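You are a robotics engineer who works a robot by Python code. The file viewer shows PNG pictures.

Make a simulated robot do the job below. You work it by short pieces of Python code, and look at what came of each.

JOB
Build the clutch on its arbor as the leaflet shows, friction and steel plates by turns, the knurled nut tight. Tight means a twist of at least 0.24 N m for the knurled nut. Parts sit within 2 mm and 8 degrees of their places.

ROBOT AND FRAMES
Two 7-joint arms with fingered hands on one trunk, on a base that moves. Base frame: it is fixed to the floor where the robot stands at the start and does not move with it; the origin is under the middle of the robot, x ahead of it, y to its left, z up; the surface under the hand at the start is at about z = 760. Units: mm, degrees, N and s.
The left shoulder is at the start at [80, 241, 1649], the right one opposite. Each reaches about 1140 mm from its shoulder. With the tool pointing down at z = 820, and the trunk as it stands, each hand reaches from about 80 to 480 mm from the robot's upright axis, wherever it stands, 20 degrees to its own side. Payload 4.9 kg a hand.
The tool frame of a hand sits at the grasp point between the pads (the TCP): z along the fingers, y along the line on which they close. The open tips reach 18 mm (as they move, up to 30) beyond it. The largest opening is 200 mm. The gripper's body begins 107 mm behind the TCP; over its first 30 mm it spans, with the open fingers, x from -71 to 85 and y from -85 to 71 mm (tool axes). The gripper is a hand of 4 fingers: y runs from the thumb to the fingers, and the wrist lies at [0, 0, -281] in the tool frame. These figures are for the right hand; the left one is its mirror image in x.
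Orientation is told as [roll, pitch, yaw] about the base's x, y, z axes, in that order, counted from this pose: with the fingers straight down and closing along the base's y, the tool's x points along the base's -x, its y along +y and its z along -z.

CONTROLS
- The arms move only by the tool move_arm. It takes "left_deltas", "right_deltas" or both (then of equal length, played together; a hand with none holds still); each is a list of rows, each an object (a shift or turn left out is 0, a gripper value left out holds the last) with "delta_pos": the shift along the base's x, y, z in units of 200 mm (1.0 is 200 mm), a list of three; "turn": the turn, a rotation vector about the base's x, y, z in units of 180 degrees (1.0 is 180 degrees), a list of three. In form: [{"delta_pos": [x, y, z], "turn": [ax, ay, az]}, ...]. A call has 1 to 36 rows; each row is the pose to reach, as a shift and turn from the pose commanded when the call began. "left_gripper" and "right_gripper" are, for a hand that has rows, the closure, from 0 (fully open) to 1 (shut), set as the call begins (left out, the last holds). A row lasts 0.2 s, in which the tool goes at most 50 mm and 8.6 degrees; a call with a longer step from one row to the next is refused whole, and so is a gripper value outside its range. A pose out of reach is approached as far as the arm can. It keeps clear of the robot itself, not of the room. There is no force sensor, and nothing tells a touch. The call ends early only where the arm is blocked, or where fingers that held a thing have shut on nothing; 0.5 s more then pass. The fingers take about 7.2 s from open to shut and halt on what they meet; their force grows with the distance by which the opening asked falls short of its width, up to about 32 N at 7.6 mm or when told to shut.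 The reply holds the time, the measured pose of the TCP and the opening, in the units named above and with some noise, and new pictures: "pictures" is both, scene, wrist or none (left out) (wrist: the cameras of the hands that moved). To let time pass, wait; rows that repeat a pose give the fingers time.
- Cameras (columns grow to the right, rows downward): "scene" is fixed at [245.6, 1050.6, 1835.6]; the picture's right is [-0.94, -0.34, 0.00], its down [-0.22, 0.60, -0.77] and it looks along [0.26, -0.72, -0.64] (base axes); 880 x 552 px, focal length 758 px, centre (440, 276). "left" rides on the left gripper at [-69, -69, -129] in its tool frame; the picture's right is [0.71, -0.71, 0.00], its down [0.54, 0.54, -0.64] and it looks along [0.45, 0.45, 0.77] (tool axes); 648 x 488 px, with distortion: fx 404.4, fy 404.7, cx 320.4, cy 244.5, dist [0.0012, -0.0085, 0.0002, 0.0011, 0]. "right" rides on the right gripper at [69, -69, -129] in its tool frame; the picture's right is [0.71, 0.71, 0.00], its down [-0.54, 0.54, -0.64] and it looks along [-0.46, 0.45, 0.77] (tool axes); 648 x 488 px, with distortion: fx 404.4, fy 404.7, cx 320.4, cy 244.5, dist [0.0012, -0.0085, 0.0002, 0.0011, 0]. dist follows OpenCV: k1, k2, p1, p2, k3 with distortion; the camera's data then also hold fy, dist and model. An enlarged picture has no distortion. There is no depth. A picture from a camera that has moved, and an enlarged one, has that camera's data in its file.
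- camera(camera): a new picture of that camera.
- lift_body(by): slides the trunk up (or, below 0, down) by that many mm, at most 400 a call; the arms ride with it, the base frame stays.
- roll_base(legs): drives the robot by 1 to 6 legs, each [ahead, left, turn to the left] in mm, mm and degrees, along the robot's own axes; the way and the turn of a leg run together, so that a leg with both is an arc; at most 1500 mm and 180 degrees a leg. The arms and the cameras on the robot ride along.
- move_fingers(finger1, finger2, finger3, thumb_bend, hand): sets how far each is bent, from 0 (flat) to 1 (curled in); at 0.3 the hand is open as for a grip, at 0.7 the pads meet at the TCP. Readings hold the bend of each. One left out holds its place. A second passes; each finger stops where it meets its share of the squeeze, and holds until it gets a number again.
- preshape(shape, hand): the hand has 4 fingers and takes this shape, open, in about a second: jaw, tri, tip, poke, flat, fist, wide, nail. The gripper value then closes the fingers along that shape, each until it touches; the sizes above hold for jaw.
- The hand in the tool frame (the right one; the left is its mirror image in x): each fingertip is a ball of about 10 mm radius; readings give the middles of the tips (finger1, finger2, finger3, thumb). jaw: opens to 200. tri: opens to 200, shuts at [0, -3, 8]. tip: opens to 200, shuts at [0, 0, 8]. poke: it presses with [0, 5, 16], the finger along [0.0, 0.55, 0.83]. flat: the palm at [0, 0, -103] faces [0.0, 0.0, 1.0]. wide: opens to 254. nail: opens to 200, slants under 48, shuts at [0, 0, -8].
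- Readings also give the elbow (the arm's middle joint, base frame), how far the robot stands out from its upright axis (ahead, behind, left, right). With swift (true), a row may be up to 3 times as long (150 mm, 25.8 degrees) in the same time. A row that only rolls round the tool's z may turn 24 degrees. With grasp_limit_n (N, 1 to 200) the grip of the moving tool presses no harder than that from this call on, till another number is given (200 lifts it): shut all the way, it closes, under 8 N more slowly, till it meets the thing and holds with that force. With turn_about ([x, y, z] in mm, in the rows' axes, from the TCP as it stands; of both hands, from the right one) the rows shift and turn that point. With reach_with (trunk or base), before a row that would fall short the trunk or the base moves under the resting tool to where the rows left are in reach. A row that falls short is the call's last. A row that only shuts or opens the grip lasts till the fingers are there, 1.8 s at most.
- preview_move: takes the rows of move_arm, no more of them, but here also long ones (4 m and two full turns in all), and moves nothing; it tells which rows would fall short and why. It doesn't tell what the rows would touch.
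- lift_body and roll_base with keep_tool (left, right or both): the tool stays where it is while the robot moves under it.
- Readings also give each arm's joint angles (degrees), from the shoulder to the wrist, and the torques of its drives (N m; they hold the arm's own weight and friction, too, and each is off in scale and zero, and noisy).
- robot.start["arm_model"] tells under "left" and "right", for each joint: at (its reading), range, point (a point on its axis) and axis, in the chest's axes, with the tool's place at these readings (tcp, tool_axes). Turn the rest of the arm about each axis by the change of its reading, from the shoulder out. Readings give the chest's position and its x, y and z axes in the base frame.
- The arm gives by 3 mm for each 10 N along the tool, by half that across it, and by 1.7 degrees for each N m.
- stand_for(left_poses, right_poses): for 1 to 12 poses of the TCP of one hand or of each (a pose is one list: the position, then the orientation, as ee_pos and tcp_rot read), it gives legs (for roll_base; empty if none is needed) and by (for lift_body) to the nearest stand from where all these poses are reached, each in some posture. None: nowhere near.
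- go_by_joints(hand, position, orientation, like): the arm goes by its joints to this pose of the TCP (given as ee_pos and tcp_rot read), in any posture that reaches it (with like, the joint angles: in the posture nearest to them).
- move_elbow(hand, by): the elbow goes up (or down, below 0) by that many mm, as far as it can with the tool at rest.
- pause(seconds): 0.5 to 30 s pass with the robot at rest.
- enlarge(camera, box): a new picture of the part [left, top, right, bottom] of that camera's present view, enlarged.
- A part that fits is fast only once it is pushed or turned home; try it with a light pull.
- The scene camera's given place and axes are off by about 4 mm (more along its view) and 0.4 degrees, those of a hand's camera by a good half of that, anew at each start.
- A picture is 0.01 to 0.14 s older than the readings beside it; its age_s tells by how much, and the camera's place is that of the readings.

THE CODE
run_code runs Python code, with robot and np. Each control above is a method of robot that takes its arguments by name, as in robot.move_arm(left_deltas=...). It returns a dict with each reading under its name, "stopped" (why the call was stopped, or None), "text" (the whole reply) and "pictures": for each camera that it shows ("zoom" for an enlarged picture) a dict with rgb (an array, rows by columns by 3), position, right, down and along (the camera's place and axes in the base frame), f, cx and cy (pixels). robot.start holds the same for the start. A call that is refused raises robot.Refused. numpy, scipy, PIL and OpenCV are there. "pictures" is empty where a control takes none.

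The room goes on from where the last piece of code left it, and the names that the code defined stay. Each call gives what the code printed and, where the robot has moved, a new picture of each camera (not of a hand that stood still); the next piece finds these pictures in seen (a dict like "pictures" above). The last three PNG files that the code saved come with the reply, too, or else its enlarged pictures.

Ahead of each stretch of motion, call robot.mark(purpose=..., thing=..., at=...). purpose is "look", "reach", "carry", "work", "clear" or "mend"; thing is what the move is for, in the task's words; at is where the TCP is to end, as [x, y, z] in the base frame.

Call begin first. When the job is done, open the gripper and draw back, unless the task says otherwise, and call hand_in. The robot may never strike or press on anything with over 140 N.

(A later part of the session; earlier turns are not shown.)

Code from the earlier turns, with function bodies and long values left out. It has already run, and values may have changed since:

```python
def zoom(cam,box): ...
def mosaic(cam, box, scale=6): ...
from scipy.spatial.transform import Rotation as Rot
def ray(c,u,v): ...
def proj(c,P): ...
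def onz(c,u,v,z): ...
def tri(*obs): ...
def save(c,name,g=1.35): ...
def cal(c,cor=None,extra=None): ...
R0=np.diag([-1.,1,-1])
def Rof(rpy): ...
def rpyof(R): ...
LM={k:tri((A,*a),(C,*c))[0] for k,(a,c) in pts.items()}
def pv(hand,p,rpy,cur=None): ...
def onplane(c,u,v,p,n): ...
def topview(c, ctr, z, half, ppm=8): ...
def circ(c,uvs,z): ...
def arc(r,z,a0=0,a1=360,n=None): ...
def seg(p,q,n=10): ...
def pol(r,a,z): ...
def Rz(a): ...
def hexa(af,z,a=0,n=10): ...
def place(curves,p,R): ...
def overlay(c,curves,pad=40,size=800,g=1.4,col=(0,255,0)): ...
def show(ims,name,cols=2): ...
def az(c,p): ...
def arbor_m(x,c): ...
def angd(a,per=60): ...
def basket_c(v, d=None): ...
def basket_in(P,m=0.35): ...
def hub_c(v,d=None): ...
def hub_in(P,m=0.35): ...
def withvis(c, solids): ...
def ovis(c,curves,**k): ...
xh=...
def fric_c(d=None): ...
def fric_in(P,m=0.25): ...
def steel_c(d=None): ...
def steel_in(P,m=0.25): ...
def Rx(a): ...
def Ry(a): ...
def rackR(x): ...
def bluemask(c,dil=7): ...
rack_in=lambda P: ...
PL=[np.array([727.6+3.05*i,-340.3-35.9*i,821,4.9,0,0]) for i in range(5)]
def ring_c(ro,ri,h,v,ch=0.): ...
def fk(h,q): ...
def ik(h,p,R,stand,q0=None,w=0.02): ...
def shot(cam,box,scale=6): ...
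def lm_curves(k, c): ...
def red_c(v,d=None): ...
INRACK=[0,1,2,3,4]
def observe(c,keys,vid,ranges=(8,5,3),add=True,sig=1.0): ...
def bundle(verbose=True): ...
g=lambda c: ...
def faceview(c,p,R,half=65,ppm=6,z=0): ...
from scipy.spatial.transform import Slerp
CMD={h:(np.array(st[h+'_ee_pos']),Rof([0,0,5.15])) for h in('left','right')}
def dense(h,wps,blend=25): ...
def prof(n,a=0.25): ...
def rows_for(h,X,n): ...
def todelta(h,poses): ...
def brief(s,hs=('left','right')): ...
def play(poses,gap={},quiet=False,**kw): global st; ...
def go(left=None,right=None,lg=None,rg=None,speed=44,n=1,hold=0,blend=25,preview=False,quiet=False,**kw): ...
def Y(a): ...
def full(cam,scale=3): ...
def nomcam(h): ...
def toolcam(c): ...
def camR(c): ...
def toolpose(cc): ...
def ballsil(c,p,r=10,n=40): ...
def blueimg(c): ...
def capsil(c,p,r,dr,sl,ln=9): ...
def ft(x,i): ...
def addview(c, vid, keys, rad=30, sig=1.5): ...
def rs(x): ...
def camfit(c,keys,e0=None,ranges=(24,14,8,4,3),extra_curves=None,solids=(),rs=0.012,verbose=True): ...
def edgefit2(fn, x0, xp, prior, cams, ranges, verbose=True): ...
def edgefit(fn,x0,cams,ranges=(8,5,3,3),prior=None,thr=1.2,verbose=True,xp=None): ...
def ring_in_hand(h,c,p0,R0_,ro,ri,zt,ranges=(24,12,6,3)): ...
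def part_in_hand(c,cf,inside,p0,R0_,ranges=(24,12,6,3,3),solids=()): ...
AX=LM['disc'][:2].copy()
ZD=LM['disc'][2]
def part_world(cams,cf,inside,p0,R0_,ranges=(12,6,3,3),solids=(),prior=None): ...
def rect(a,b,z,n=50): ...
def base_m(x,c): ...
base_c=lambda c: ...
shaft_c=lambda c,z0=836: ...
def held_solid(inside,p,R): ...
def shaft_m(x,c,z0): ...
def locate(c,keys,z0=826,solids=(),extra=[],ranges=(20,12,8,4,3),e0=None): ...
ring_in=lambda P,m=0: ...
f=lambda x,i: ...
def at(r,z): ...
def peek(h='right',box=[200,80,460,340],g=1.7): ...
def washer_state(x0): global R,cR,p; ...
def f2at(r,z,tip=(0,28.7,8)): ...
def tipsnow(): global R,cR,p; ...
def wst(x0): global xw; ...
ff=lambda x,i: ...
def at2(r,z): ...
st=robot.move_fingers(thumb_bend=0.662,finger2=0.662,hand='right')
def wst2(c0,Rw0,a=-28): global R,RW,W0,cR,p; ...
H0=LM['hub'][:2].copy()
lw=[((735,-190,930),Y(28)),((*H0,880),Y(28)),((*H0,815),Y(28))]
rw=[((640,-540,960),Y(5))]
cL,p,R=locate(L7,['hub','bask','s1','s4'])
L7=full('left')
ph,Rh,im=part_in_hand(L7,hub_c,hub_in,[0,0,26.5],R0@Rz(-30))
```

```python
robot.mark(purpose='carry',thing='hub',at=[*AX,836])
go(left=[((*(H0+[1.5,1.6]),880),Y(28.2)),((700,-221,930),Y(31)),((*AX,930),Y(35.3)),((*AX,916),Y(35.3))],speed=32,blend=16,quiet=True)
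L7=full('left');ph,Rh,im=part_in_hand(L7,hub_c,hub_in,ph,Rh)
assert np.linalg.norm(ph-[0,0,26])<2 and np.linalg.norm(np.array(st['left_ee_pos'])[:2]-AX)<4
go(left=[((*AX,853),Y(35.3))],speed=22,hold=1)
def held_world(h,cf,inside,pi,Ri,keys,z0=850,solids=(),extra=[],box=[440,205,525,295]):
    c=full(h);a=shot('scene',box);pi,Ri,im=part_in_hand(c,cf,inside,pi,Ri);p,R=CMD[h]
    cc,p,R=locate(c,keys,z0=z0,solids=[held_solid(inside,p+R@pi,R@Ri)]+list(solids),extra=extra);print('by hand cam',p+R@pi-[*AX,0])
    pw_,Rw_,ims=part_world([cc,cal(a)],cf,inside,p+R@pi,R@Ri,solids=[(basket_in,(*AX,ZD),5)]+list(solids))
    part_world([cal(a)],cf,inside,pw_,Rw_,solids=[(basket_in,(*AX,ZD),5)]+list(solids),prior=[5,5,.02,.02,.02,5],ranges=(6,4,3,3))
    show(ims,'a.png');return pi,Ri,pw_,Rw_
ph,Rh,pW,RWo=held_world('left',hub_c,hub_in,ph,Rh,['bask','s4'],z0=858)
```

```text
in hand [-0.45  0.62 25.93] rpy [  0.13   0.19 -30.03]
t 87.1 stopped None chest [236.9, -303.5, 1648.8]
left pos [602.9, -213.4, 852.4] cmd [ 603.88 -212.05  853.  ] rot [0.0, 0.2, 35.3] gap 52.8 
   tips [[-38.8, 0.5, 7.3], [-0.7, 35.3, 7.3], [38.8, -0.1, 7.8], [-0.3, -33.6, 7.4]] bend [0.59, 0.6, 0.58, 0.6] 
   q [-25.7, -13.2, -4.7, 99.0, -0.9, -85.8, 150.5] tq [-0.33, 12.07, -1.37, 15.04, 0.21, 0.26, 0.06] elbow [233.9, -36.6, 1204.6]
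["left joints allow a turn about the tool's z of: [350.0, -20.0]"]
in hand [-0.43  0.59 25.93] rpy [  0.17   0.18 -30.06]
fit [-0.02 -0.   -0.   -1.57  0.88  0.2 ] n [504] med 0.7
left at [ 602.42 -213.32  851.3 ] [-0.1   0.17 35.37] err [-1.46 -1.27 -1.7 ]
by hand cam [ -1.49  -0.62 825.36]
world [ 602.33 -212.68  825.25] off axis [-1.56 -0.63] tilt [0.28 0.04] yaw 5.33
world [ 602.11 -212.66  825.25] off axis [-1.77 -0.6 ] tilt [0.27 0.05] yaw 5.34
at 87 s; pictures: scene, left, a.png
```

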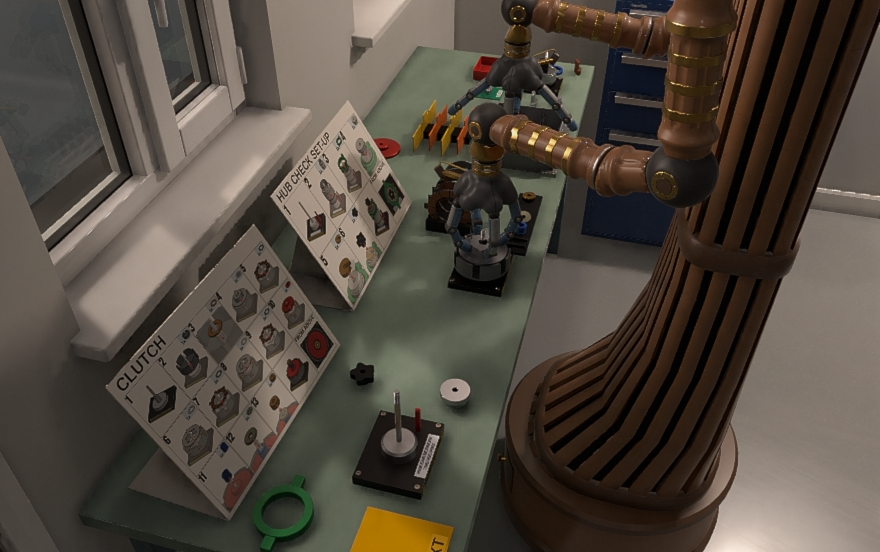

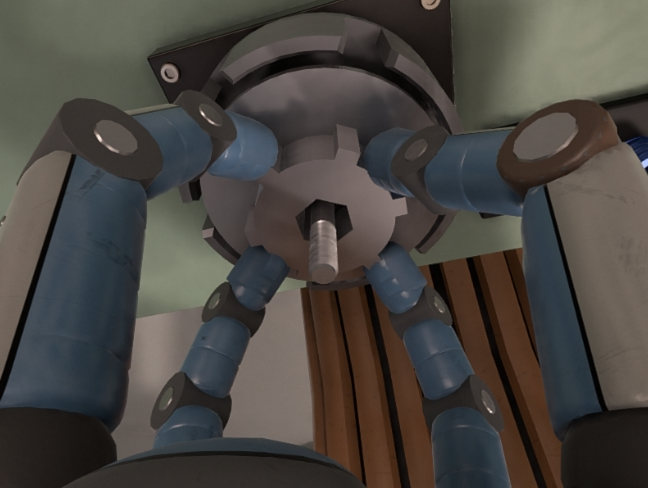

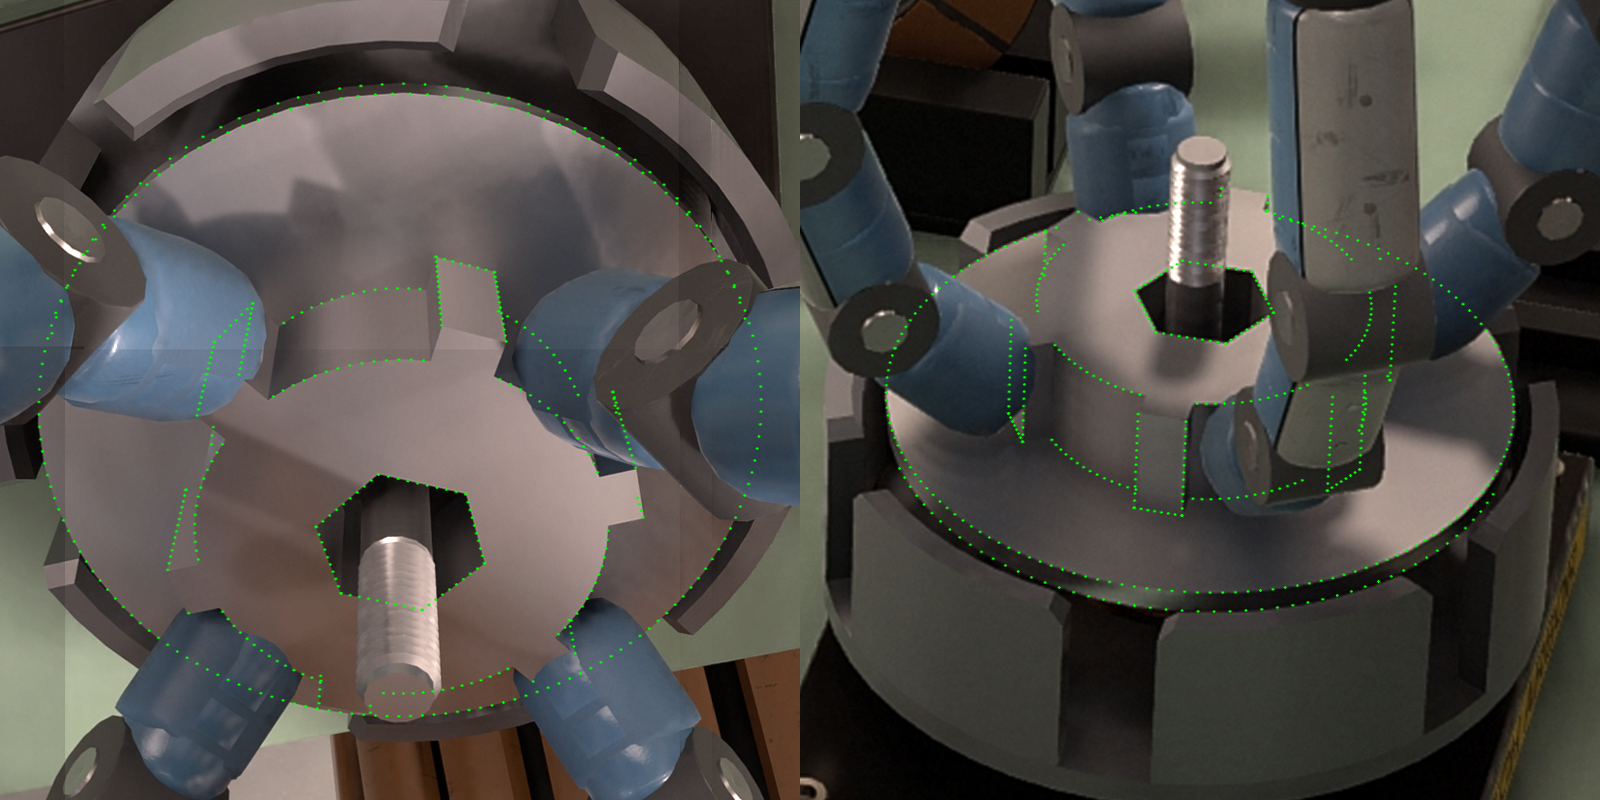

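```python
p0=CMD['left'][0]
go(left=[(p0+[1.6,.6,-2.5],Y(35)),(p0+[1.6,.6,-16],Y(35))],speed=4,blend=1)
ph,Rh,pW,RWo=held_world('left',hub_c,hub_in,ph,Rh,['bask','s4'],z0=845)
```

```text
t 88.7 stopped None chest [237.2, -303.9, 1649.7]
left pos [605.3, -211.8, 836.4] cmd [ 605.48 -211.45  837.  ] rot [-0.1, 0.0, 34.8] gap 52.8 
   tips [[-38.0, 0.3, 8.1], [-0.7, 35.3, 7.3], [38.8, -0.1, 7.8], [-0.3, -33.6, 7.4]] bend [0.59, 0.6, 0.58, 0.6] 
   q [-25.6, -12.8, -4.6, 96.6, -1.0, -83.6, 149.9] tq [0.43, 10.88, 0.11, 14.5, -0.67, 0.04, 0.11] elbow [235.5, -38.3, 1203.7]
["left joints allow a turn about the tool's z of: [350.0, -20.0]"]
in hand [-0.21  0.57 25.93] rpy [  0.15   0.23 -29.95]
fit [-0.01 -0.    0.   -0.43  0.36  0.12] n [590] med 0.74
left at [ 604.53 -212.45  836.75] [-0.2  -0.03 34.76] err [-0.95 -1.   -0.25]
by hand cam [  0.55   0.13 810.82]
world [ 604.37 -211.93  810.73] off axis [0.48 0.12] tilt [0.14 0.02] yaw 4.87
world [ 604.2  -211.98  810.73] off axis [0.31 0.07] tilt [0.14 0.03] yaw 4.96
at 89 s; pictures: scene, left, a.png
```

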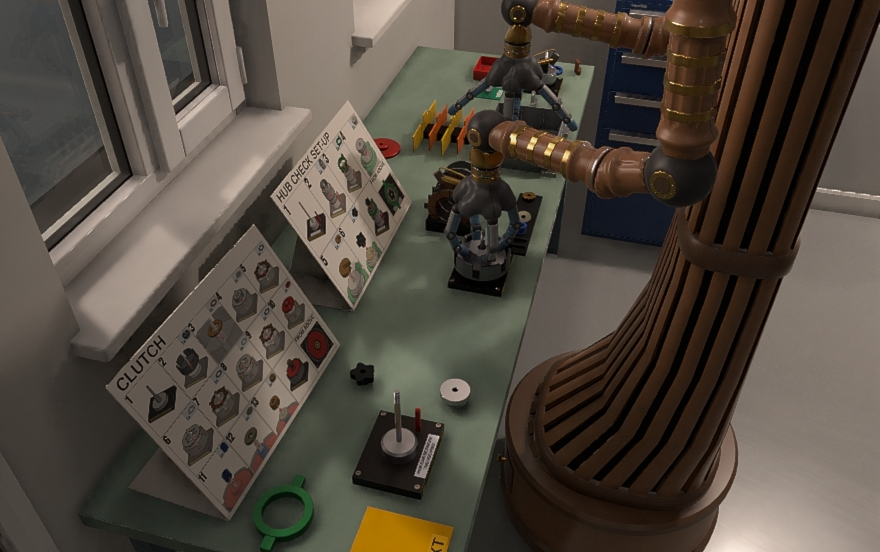

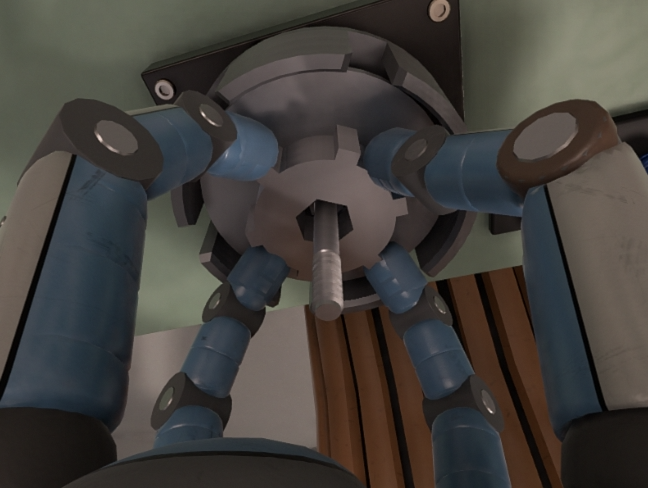

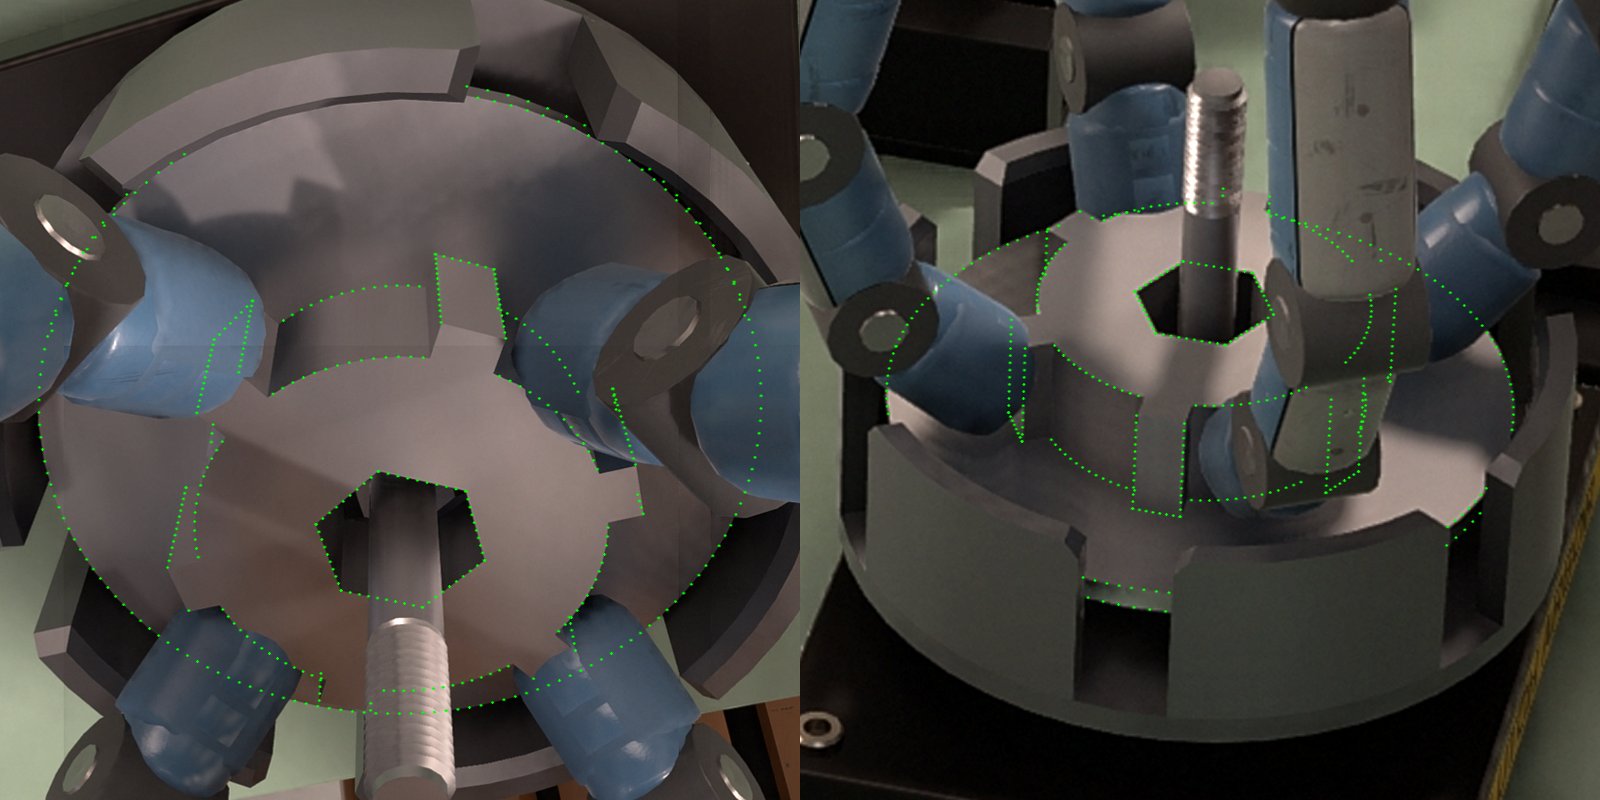

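```python
go(left=[(CMD['left'][0]+[-.6,-.6,-2.7],Y(35))],speed=3,quiet=True)
robot.mark(purpose='clear',thing='hub',at=[*AX,960])
go(left=[CMD['left']],lg=64,hold=1)
L7=full('left');A6=shot('scene',[440,205,525,295])
cL,p,R=locate(L7,['bask','s4','s1'],z0=835,solids=[(hub_in,(*AX,798.2),5)])
pH,RH,ims=part_world([cL,cal(A6)],hub_c,hub_in,[*AX,798.2],Rz(5),solids=[(basket_in,(*AX,ZD),5)]);show(ims,'a.png')
```

```text
t 90.6 stopped None chest [237.0, -303.7, 1649.7]
left pos [604.0, -213.2, 833.7] cmd [ 604.88 -212.05  834.3 ] rot [-0.1, -0.1, 34.8] gap 64.5 
   tips [[-42.9, -0.5, 7.9], [0.4, 41.6, 8.9], [42.1, -0.1, 8.1], [0.1, -41.3, 7.1]] bend [0.57, 0.58, 0.57, 0.57] 
   q [-25.6, -12.8, -4.7, 96.1, -1.1, -83.2, 150.0] tq [-0.34, 9.48, -1.94, 12.03, 0.2, 0.2, 0.13] elbow [233.7, -38.8, 1202.3]
["left joints allow a turn about the tool's z of: [350.0, -20.0]"]
fit [-0.03 -0.   -0.01 -0.22  1.35 -0.85] n [716] med 0.75
left at [ 603.89 -212.13  834.05] [-0.03 -0.14 34.89] err [-0.99 -0.08 -0.25]
world [ 604.23 -212.25  798.77] off axis [ 0.35 -0.19] tilt [ 0.27 -0.11] yaw 4.95
at 91 s; pictures: scene, left, a.png
```

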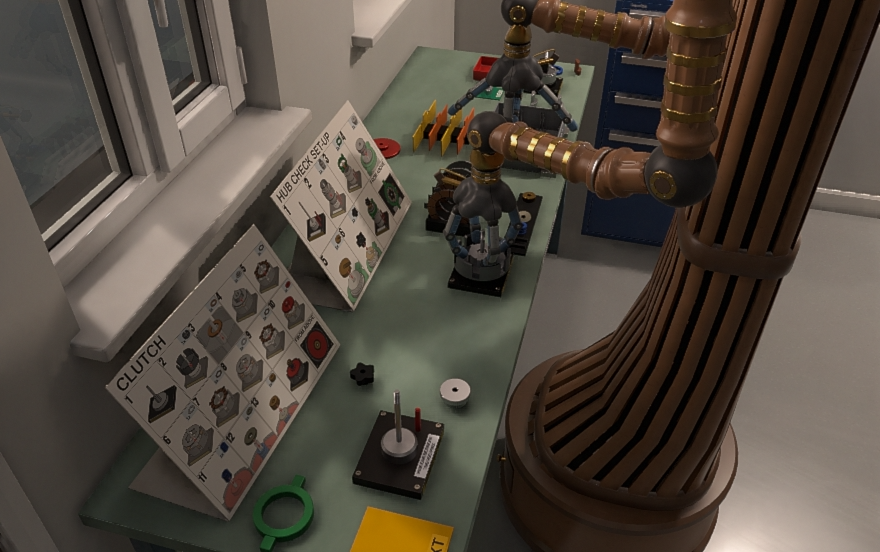

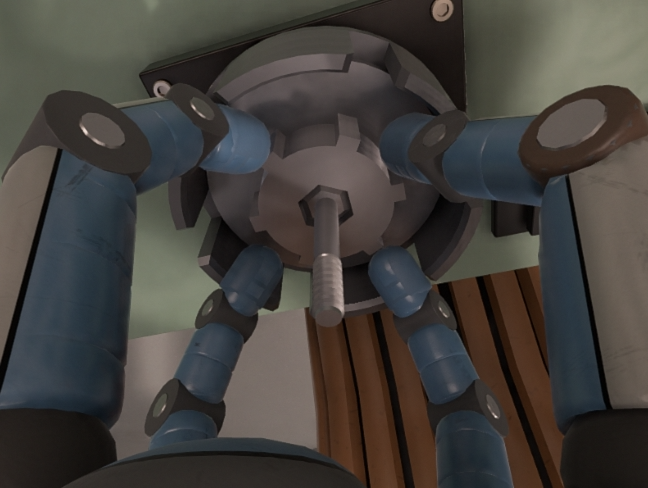

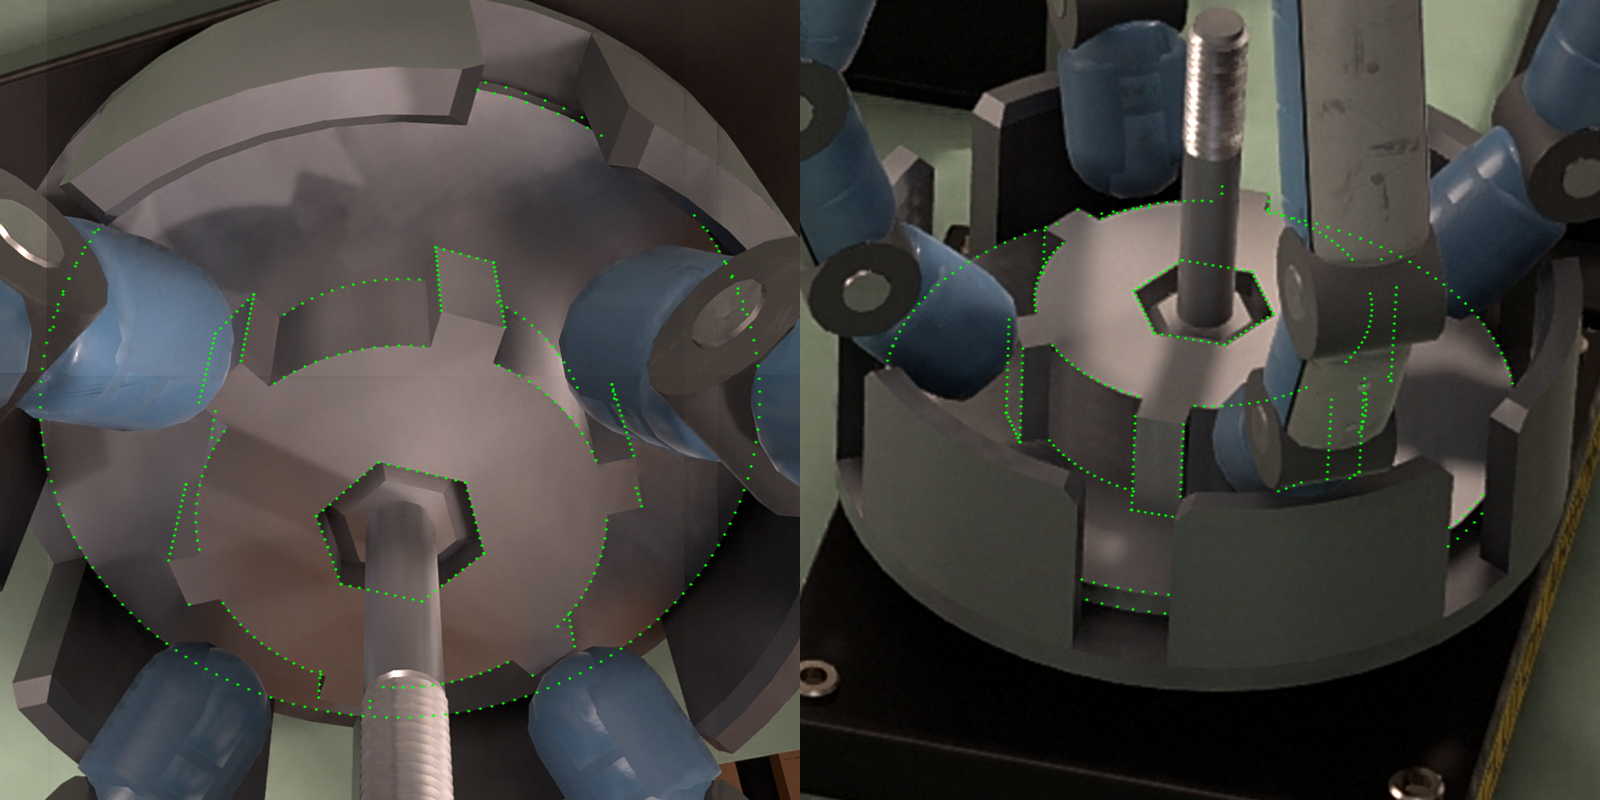

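```python
LM['hub']=pH+[0,0,24-.1];xh[3]=4.95
def finger_pts(Rt,thumb):
    sl=np.radians(np.interp(Rt,[10,19,36,82,110,146],[34,32,27,8,-7,-49]) if thumb else np.interp(Rt,[10,19,40,68,82,110,146],[52,50,45,35,24,-7,-49]))
    tip=np.array([Rt,np.interp(Rt,[110,122,146],[8,3,-14])]);k=tip+29*np.array([np.sin(sl),-np.cos(sl)]);b=np.array([58,-118.])
    d=min(np.linalg.norm(k-b),107.9);a=np.arccos((68**2+d*d-40**2)/(2*68*d));t=np.arctan2(*(k-b))+a;m=b+68*np.array([np.sin(t),np.cos(t)])
    return np.vstack([np.linspace(tip,k,5),np.linspace(k,m,5)[1:],np.linspace(m,b,7)[1:]]),np.r_[10,10.5,11,11,12,[12]*3,14,[13]*6]
def hand_pts(h,Ry_,Rx_):
    P=[];r=[]
    for d,Rt,th in(((0,1),Ry_,0),((0,-1),Ry_,1),((1,0),Rx_,0),((-1,0),Rx_,0)):
        q,rr=finger_pts(Rt,th);P.append(np.c_[q[:,0]*d[0],q[:,0]*d[1],q[:,1]]);r+=list(rr)
    P.append(np.array([pol(48,a,-133) for a in range(0,360,30)]));r+=[30]*12
    sx=-1 if h=='left' else 1
    P.append(np.array([[0,0,-165],[0,0,-215],[0,0,-281],[sx*74,-74,-140]]));r+=[58,45,55,22]
    return np.vstack(P),np.array(r,float)
def cyl_d(P,c,r,z1): 
    a=np.hypot(P[:,0]-c[0],P[:,1]-c[1])-r;b=P[:,2]-z1
    return np.where((a>0)&(b>0),np.hypot(a,b),np.maximum(a,b))
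def box_d(P,c,hs,yaw=5):
    q=np.abs((P-c)@Rz(yaw))-hs;return np.linalg.norm(np.maximum(q,0),axis=1)+np.minimum(q.max(1),0)
def obst(P,skip=()):
    d={'table':box_d(P,[830,-300,711],[345,1000,50]),'basket':cyl_d(P,AX,62,828),'shaft':cyl_d(P,AX,5,881),'rack':box_d(P,[731.6,-411.6,776],[55,88,15]),
       'spr':cyl_d(P,LM['spr'],12.2,789),'wash':cyl_d(P,LM['wash'],18,784),'nut':cyl_d(P,LM['nut'],16,783),'box':box_d(P,[650,-760,800],[125,130,45]),'div':box_d(P,[885,-770,795],[80,115,40])}
    q=(P-[838,-213,761])@Rz(4.7);n=np.array([-.866,0,.5]);d['leaflet']=np.maximum.reduce([q@n,np.abs(q[:,1])-212,q[:,2]-260,q[:,0]-195])
    for j in INRACK:
        q=(P-PL[j][:3])@rackR(PL[j]);a=np.hypot(q[:,0],q[:,1])-54
        if j<3:
            an=np.radians(angd(np.degrees(np.arctan2(q[:,1],q[:,0]))));rr=a+54
            a=np.minimum(a,np.hypot(np.maximum(rr*np.cos(an)-62,0),np.maximum(np.abs(rr*np.sin(an))-7,0)))
        d['p%d'%j]=np.hypot(np.maximum(a,0),np.maximum(np.abs(q[:,2])-2,0))
    return {k:v for k,v in d.items() if k not in skip}
def check(left=None,right=None,lf=(79,79),rf=(12,146),held=None,skip=(),blend=25,lim=25):
    W={h:(rows_for(h,dense(h,w,blend)[0],40) if w else [CMD[h]]*40) for h,w in(('left',left),('right',right))};res={}
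    M={'left':hand_pts('left',*lf),'right':hand_pts('right',*rf)}
    for i in range(40):
        Q={h:M[h][0]@W[h][i][1].T+W[h][i][0] for h in W}
        it=[(h+'-'+k,(v-M[h][1]).min()) for h in W for k,v in obst(Q[h],skip).items()]
        it.append(('hands',(np.linalg.norm(Q['left'][:,None]-Q['right'][None],axis=2)-M['left'][1][:,None]-M['right'][1][None]).min()))
        if held:
            h,pp=held;q=pp@W[h][i][1].T+W[h][i][0];o='left' if h=='right' else 'right'
            it+=[('held-'+k,v.min()) for k,v in obst(q,skip).items() if k!='rack' or i>12]+[('held-hand',(np.linalg.norm(Q[o][:,None]-q[None],axis=2)-M[o][1][:,None]).min())]
        for k,v in it:
            if v<lim and v<res.get(k,(1e9,))[0]: res[k]=(round(float(v),1),i)
    print(res)
def pickpose(j,yaw,rr,off=0,dz=0):
    R=Y(yaw);return PL[j][:3]+[0,0,rr+8+dz]+off*R[:,1],R
LWAIT=((590,-70,965),Y(35))
lw=[((*AX,930),Y(35)),LWAIT];rw=[((700,-480,965),Y(5)),pickpose(0,5,44.5,5,70),pickpose(0,5,44.5,5,28)]
check(lw,None,lf=(42,42),rf=(19,146));sv=dict(CMD);CMD['left']=(np.array(LWAIT[0],float),LWAIT[1])
check(None,rw+[pickpose(0,5,44.5,5,0)],rf=(19,146),blend=10)
CMD['right']=pickpose(0,5,44.5)
RHo=Rof([90,0,-25]);pc=np.array([0,0,52.5])
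def viaC(c,R): return (np.array(c)-R@pc,R)
def sl(Ra,Rb,t): return Slerp([0,1],Rot.from_matrix([Ra,Rb]))(t).as_matrix()
ringpts=np.array([pol(62,a,0) for a in range(0,360,15)])[:,[0,2,1]]+pc
rw2=[pickpose(0,5,44.5,0,75),viaC((680,-320,945),sl(Y(5),RHo,.35)),viaC((*AX,925),RHo),viaC((*AX,900),RHo)]
check(None,rw2,held=('right',ringpts),skip=['p0'])
CMD['right']=rw2[-1]
check([((*AX,965),Y(35)),((*AX,908),Y(35))],None,skip=['p0'],lim=60)
for w in rw2: print(ik('right',*w,(237,-303,1650,5.1),q0=st['right_joint angles']))
CMD.update(sv)
go(left=lw,right=rw+[pickpose(0,5,44.5)]+rw2,preview=True)
```

```text
{'left-basket': (-10.2, 0)}
{'right-p0': (2.1, 39), 'right-p1': (1.2, 39)}
{'right-p1': (4.3, 0), 'held-table': (3.1, 0)}
{'right-table': (50.9, 39), 'right-basket': (29.5, 39), 'right-shaft': (30.1, 0), 'right-spr': (37.1, 0), 'right-wash': (50.7, 0), 'right-p1': (32.9, 39), 'right-p2': (59.8, 39), 'hands': (18.0, 29)}
(array([-30.36,  -2.43,   8.64, 101.91,   0.5 , -99.62, -68.09]), 0.0, array([ 356.12, -526.96, 1202.17]))
(array([-35.95, -21.69,  22.64, 116.8 ,  34.45, -78.39, -66.88]), 0.0, array([ 247.14, -631.89, 1220.86]))
(array([  21.78,  -25.99,   -7.63,   73.89,   97.85,  -76.55, -133.11]), 0.0, array([ 183.7 , -483.63, 1230.2 ]))
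(array([  23.84,  -23.28,   -8.6 ,   67.31,   97.94,  -77.76, -136.85]), 0.0, array([ 204.75, -484.  , 1223.25]))
27 rows every row is in reach
left fingertips at the last pose, as now bent (base frame): [[624.0, -47.0, 956.0], [566.0, -37.0, 956.0], [555.0, -95.0, 956.0], [613.0, -104.0, 956.0]]
right fingertips at the last pose, as now bent (base frame): [[444.0, -209.0, 900.0], [585.0, -252.0, 919.0], [708.0, -334.0, 900.0], [586.0, -251.0, 881.0]]
at 91 s; pictures: scene
```

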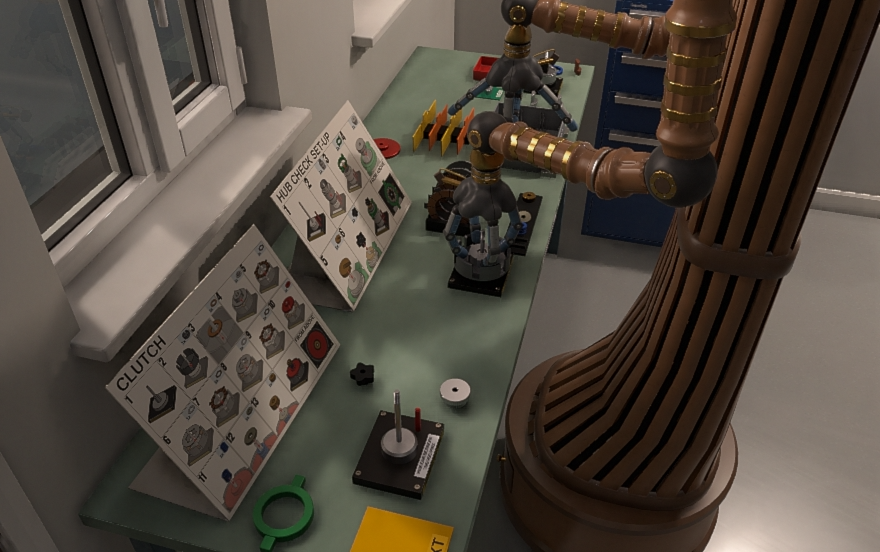

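```python
robot.mark(purpose='clear',thing='hub',at=list(LWAIT[0]))
go(left=[((*AX,860),Y(35))],quiet=True)
robot.mark(purpose='reach',thing='friction plate',at=list(pickpose(0,5,44.5)[0]))
rw=[((700,-480,965),Y(5)),pickpose(0,5,44.5,3.5,70),pickpose(0,5,44.5,3.5,26)]
lw=[((*AX,935),Y(35)),((585,-50,965),Y(35))]
check(lw,rw,lf=(65,65),rf=(19,146),lim=60)
```

```text
{'left-basket': (15.6, 0), 'left-shaft': (50.0, 6), 'right-p1': (14.7, 39), 'right-p2': (43.8, 39), 'right-p0': (11.4, 39), 'right-leaflet': (46.7, 39)}
at 91 s; pictures: scene, left
```

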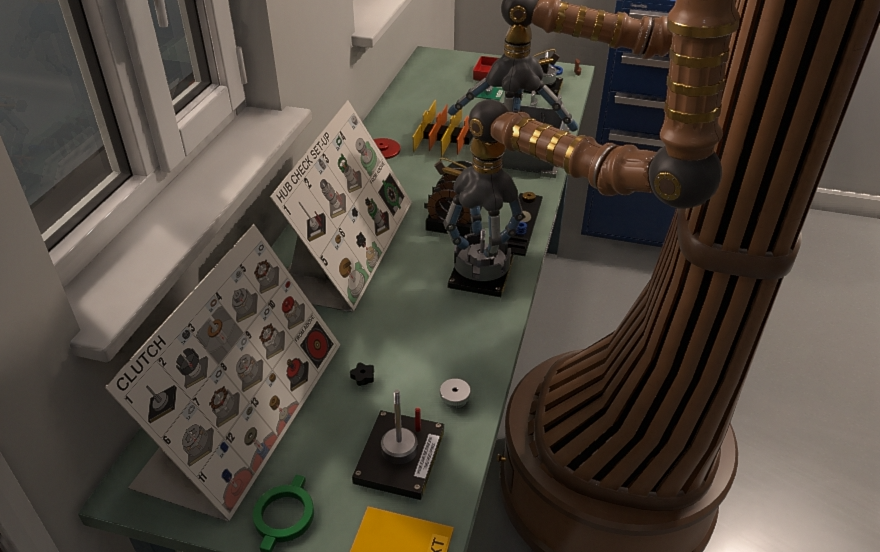

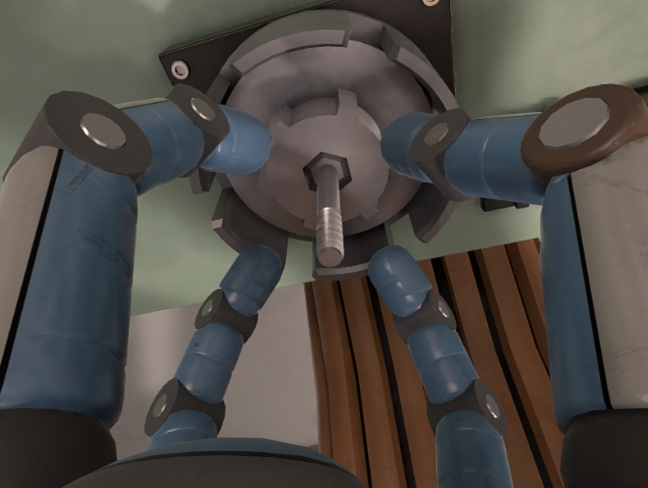

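```python
L8=full('left');A8=shot('scene',[440,205,525,295])
go(left=lw,right=rw,lg=136,rg=14,hold=1,speed=36)
A9=shot('scene',[415,160,525,300]);R9=full('right')
cR,p,R=locate(R9,['p0','p1','hub','bask','s1'],z0=826)
print('tips',(np.array(st['right_fingertips'])@R.T+p-PL[0][:3])[[1,3]]@Rz(5))
cs=[]
for k in('p0','p1'): cs+=place(lm_curves(k,cR)[0],LM[k],0)
show([overlay(cR,cs,size=1100,pad=200)],'a.png',1)
```

```text
t 94.6 stopped None chest [237.1, -301.1, 1650.1]
left pos [586.3, -51.7, 965.6] cmd [585. -50. 965.] rot [-0.1, -0.1, 34.8] gap 135.0 
   tips [[-76.9, -0.2, 9.4], [-0.2, 77.0, 8.4], [76.5, 0.0, 7.7], [-0.4, -78.0, 8.2]] bend [0.43, 0.43, 0.43, 0.43] 
   q [-20.7, -21.7, 11.3, 120.9, 4.2, -99.3, 130.6] tq [-0.72, 4.94, -0.48, 12.32, 0.27, 0.27, 0.15] elbow [173.0, -14.1, 1221.4]
right pos [722.9, -337.2, 902.4] cmd [ 725.04 -336.48  900.66] rot [0.2, 0.0, 4.9] gap 14.0 
   tips [[145.8, 0.3, -13.8], [0.2, 17.2, 8.5], [-145.9, -0.4, -12.9], [-0.2, -16.7, 7.9]] bend [0.0, 0.67, 0.0, 0.67] 
   q [-28.7, -2.8, 6.3, 96.1, 0.4, -93.2, -67.4] tq [0.42, 15.53, -0.11, 11.87, -0.13, 0.06, 0.07] elbow [353.1, -527.4, 1201.7]
["left joints allow a turn about the tool's z of: [360.0, -50.0]", "right joints allow a turn about the tool's z of: [240.0, -100.0]"]
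fit [-0.03 -0.01 -0.03  0.59  1.36 -0.57] n [1079] med 0.63
right at [ 723.35 -336.68  902.25] [0.04 0.02 4.91] err [-1.69 -0.2   1.6 ]
tips [[ -1.88  20.66  71.61]
 [ -1.53 -13.24  72.19]]
at 95 s; pictures: scene, right, left, a.png
```

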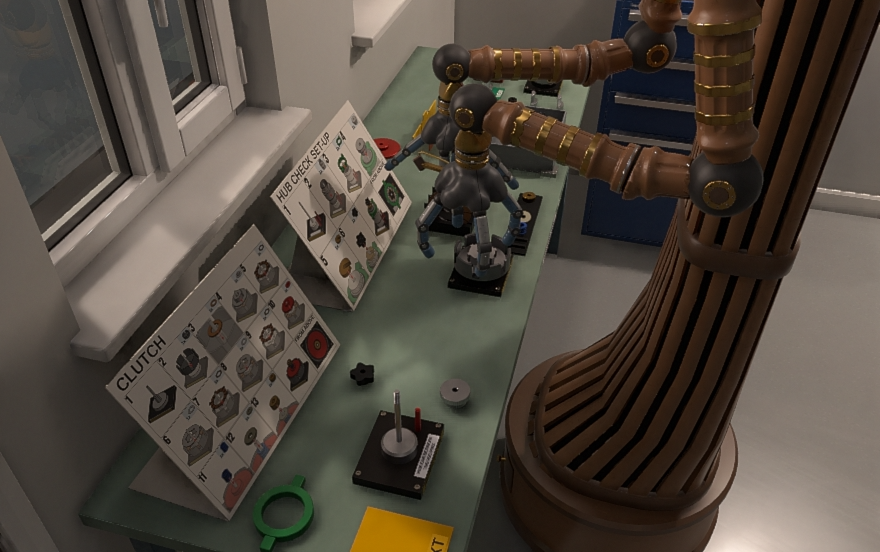

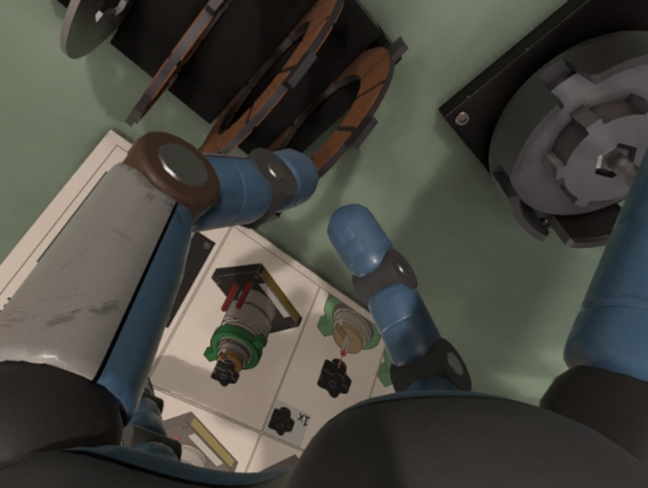

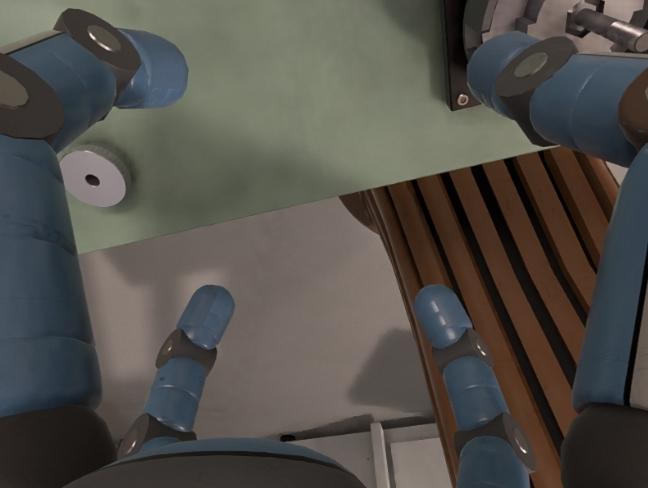

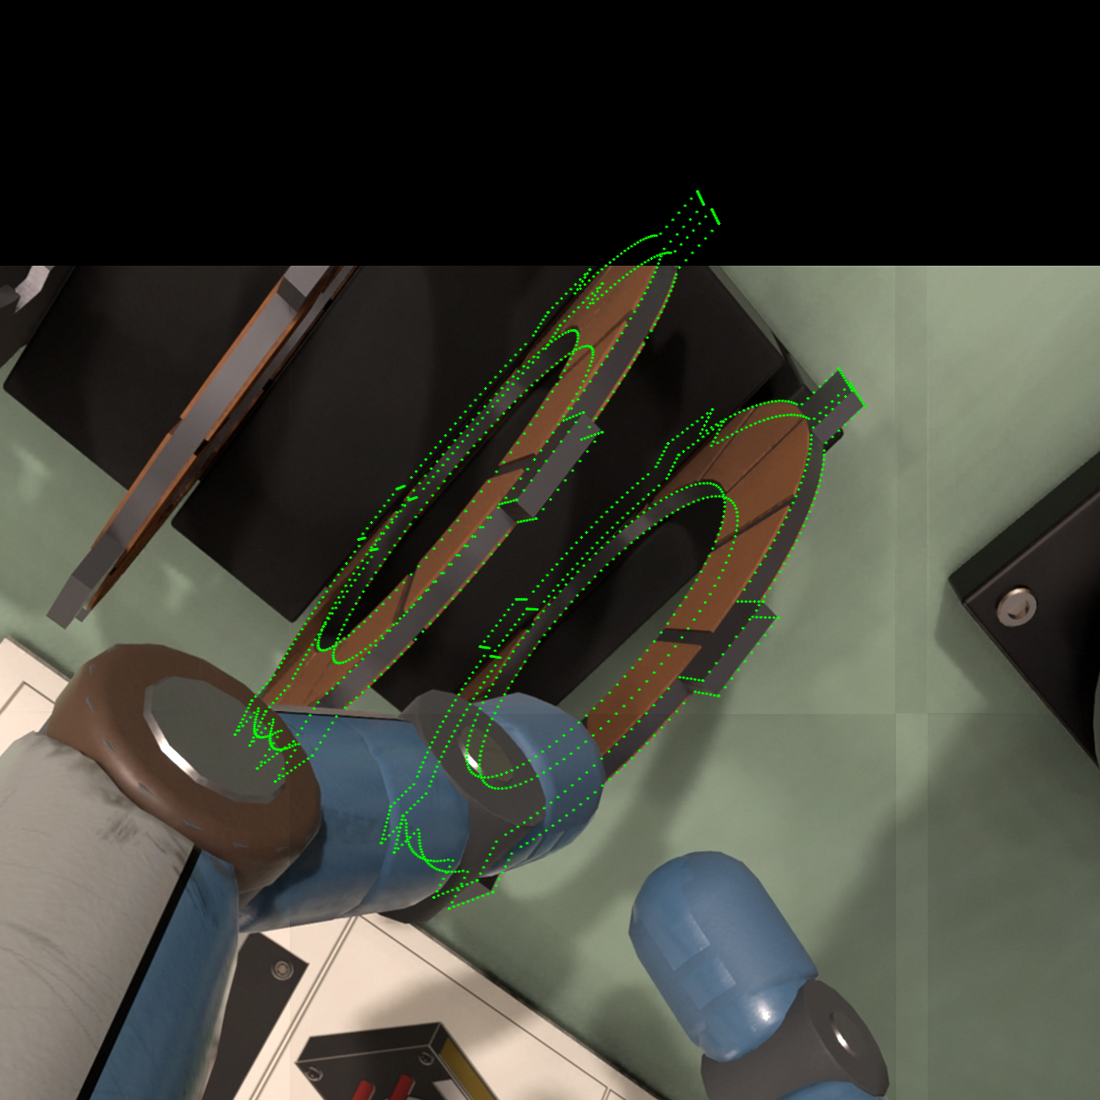

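```python
err=p-CMD['right'][0]
q,Rq=pickpose(0,5,44.5,3.3)
go(right=[(q-err+[0,0,18],Rq),(q-err,Rq)],speed=12,blend=3,quiet=True)
go(right=[(pickpose(0,5,44.5,0.5)[0]-err,Rq)],rg=0,n=2,hold=4,grasp_limit_n=24)
fric_cv=lambda v:fric_c();steel_cv=lambda v:steel_c()
R9=full('right');pf,Rf,im=part_in_hand(R9,fric_cv,fric_in,[0,0,52.5],Y(5).T@rackR(PL[0]));print('normal',Rf[:,2],'x',Rf[:,0]);show([im],'a.png',1)
```

```text
t 97.4 stopped None chest [237.2, -301.0, 1650.1]
right pos [727.5, -339.8, 874.4] cmd [ 726.99 -339.27  873.06] rot [0.2, 0.0, 4.9] gap 0.0 
   tips [[126.9, -0.4, 1.1], [0.6, 9.1, 7.8], [-129.4, -0.1, 0.2], [-0.5, -7.7, 7.1]] bend [0.19, 0.7, 0.16, 0.7] 
   q [-28.2, -2.2, 6.5, 91.6, 0.3, -89.3, -68.0] tq [0.62, 16.21, -0.34, 12.41, -0.2, 0.01, 0.06] elbow [356.6, -527.3, 1202.0]
["right joints allow a turn about the tool's z of: [240.0, -100.0]"]
in hand [ 1.73 -0.15 50.61] rpy [89.29 -0.26  0.96]
normal [-0.02 -1.   -0.01] x [-1.    0.02 -0.  ]
at 97 s; pictures: scene, right, a.png
```

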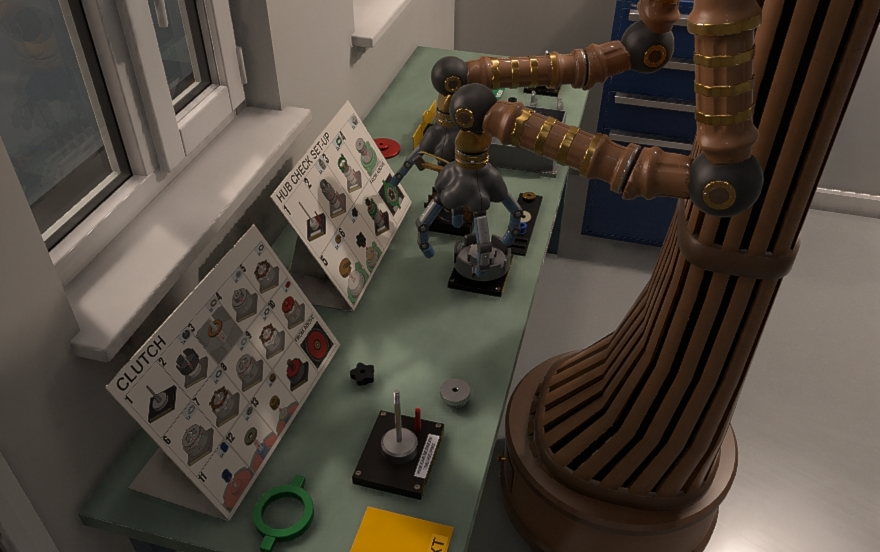

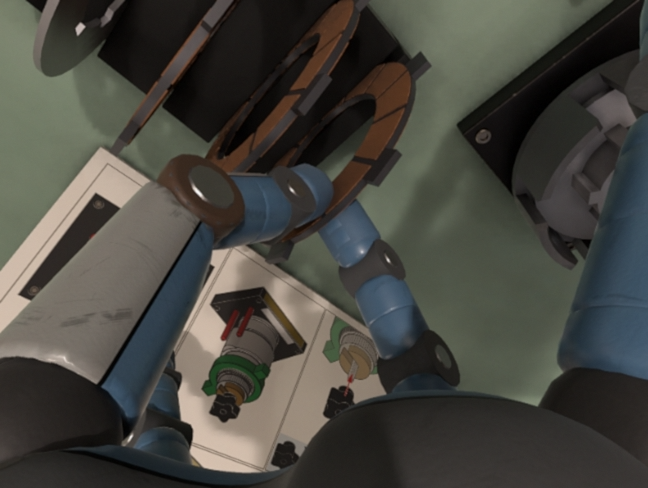

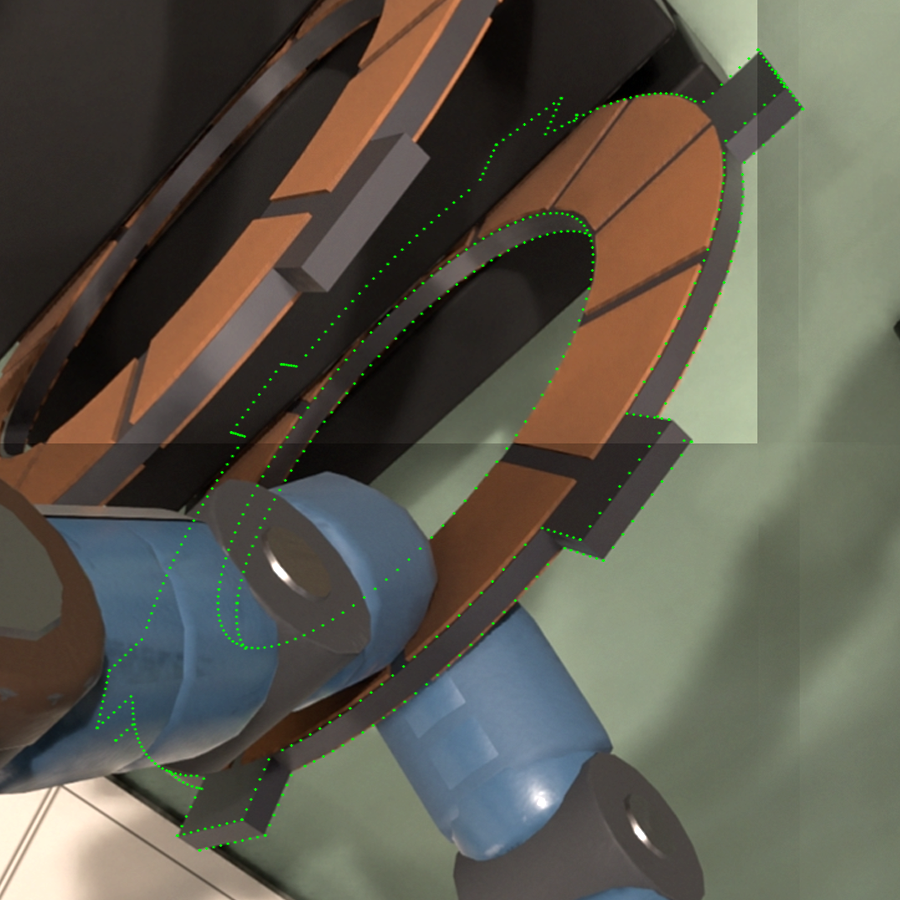

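```python
robot.mark(purpose='carry',thing='friction plate',at=list(viaC((*AX,900),RHo)[0]))
INRACK.remove(0);p0=CMD['right'][0]
rw=[(p0+[0,0,75],Y(5)),viaC((690,-322,935),sl(Y(5),RHo,.3))]
check(None,rw,held=('right',ringpts),lim=50)
go(right=rw,speed=30)
R9=full('right');pf,Rf,im=part_in_hand(R9,fric_cv,fric_in,pf,Rf,ranges=(36,24,12,6,3));print('normal',Rf[:,2],'x',Rf[:,0]);show([im],'a.png',1)
```

```text
{'right-leaflet': (32.1, 0), 'right-p1': (2.4, 0), 'right-p2': (31.9, 0), 'held-table': (-1.0, 0), 'held-p1': (34.4, 1), 'held-rack': (39.0, 13)}
t 99.9 stopped None chest [237.7, -301.9, 1650.1]
right pos [685.3, -345.7, 982.7] cmd [ 684.35 -345.35  981.68] rot [26.9, -5.1, -3.6] gap 0.0 
   tips [[115.4, 0.0, 5.6], [0.6, 9.1, 7.8], [-115.9, 0.1, 5.9], [-0.5, -7.7, 7.1]] bend [0.26, 0.7, 0.26, 0.7] 
   q [-22.5, -17.3, 12.0, 115.7, 27.1, -84.7, -70.4] tq [0.78, 7.62, 0.37, 13.55, 0.56, 0.6, -0.12] elbow [254.7, -588.3, 1211.8]
["right joints allow a turn about the tool's z of: [230.0, -110.0]"]
in hand [ 1.91 -0.76 50.59] rpy [88.37 -0.    1.37]
normal [-0.02 -1.   -0.03] x [-1.    0.02 -0.  ]
at 100 s; pictures: scene, right, a.png
```

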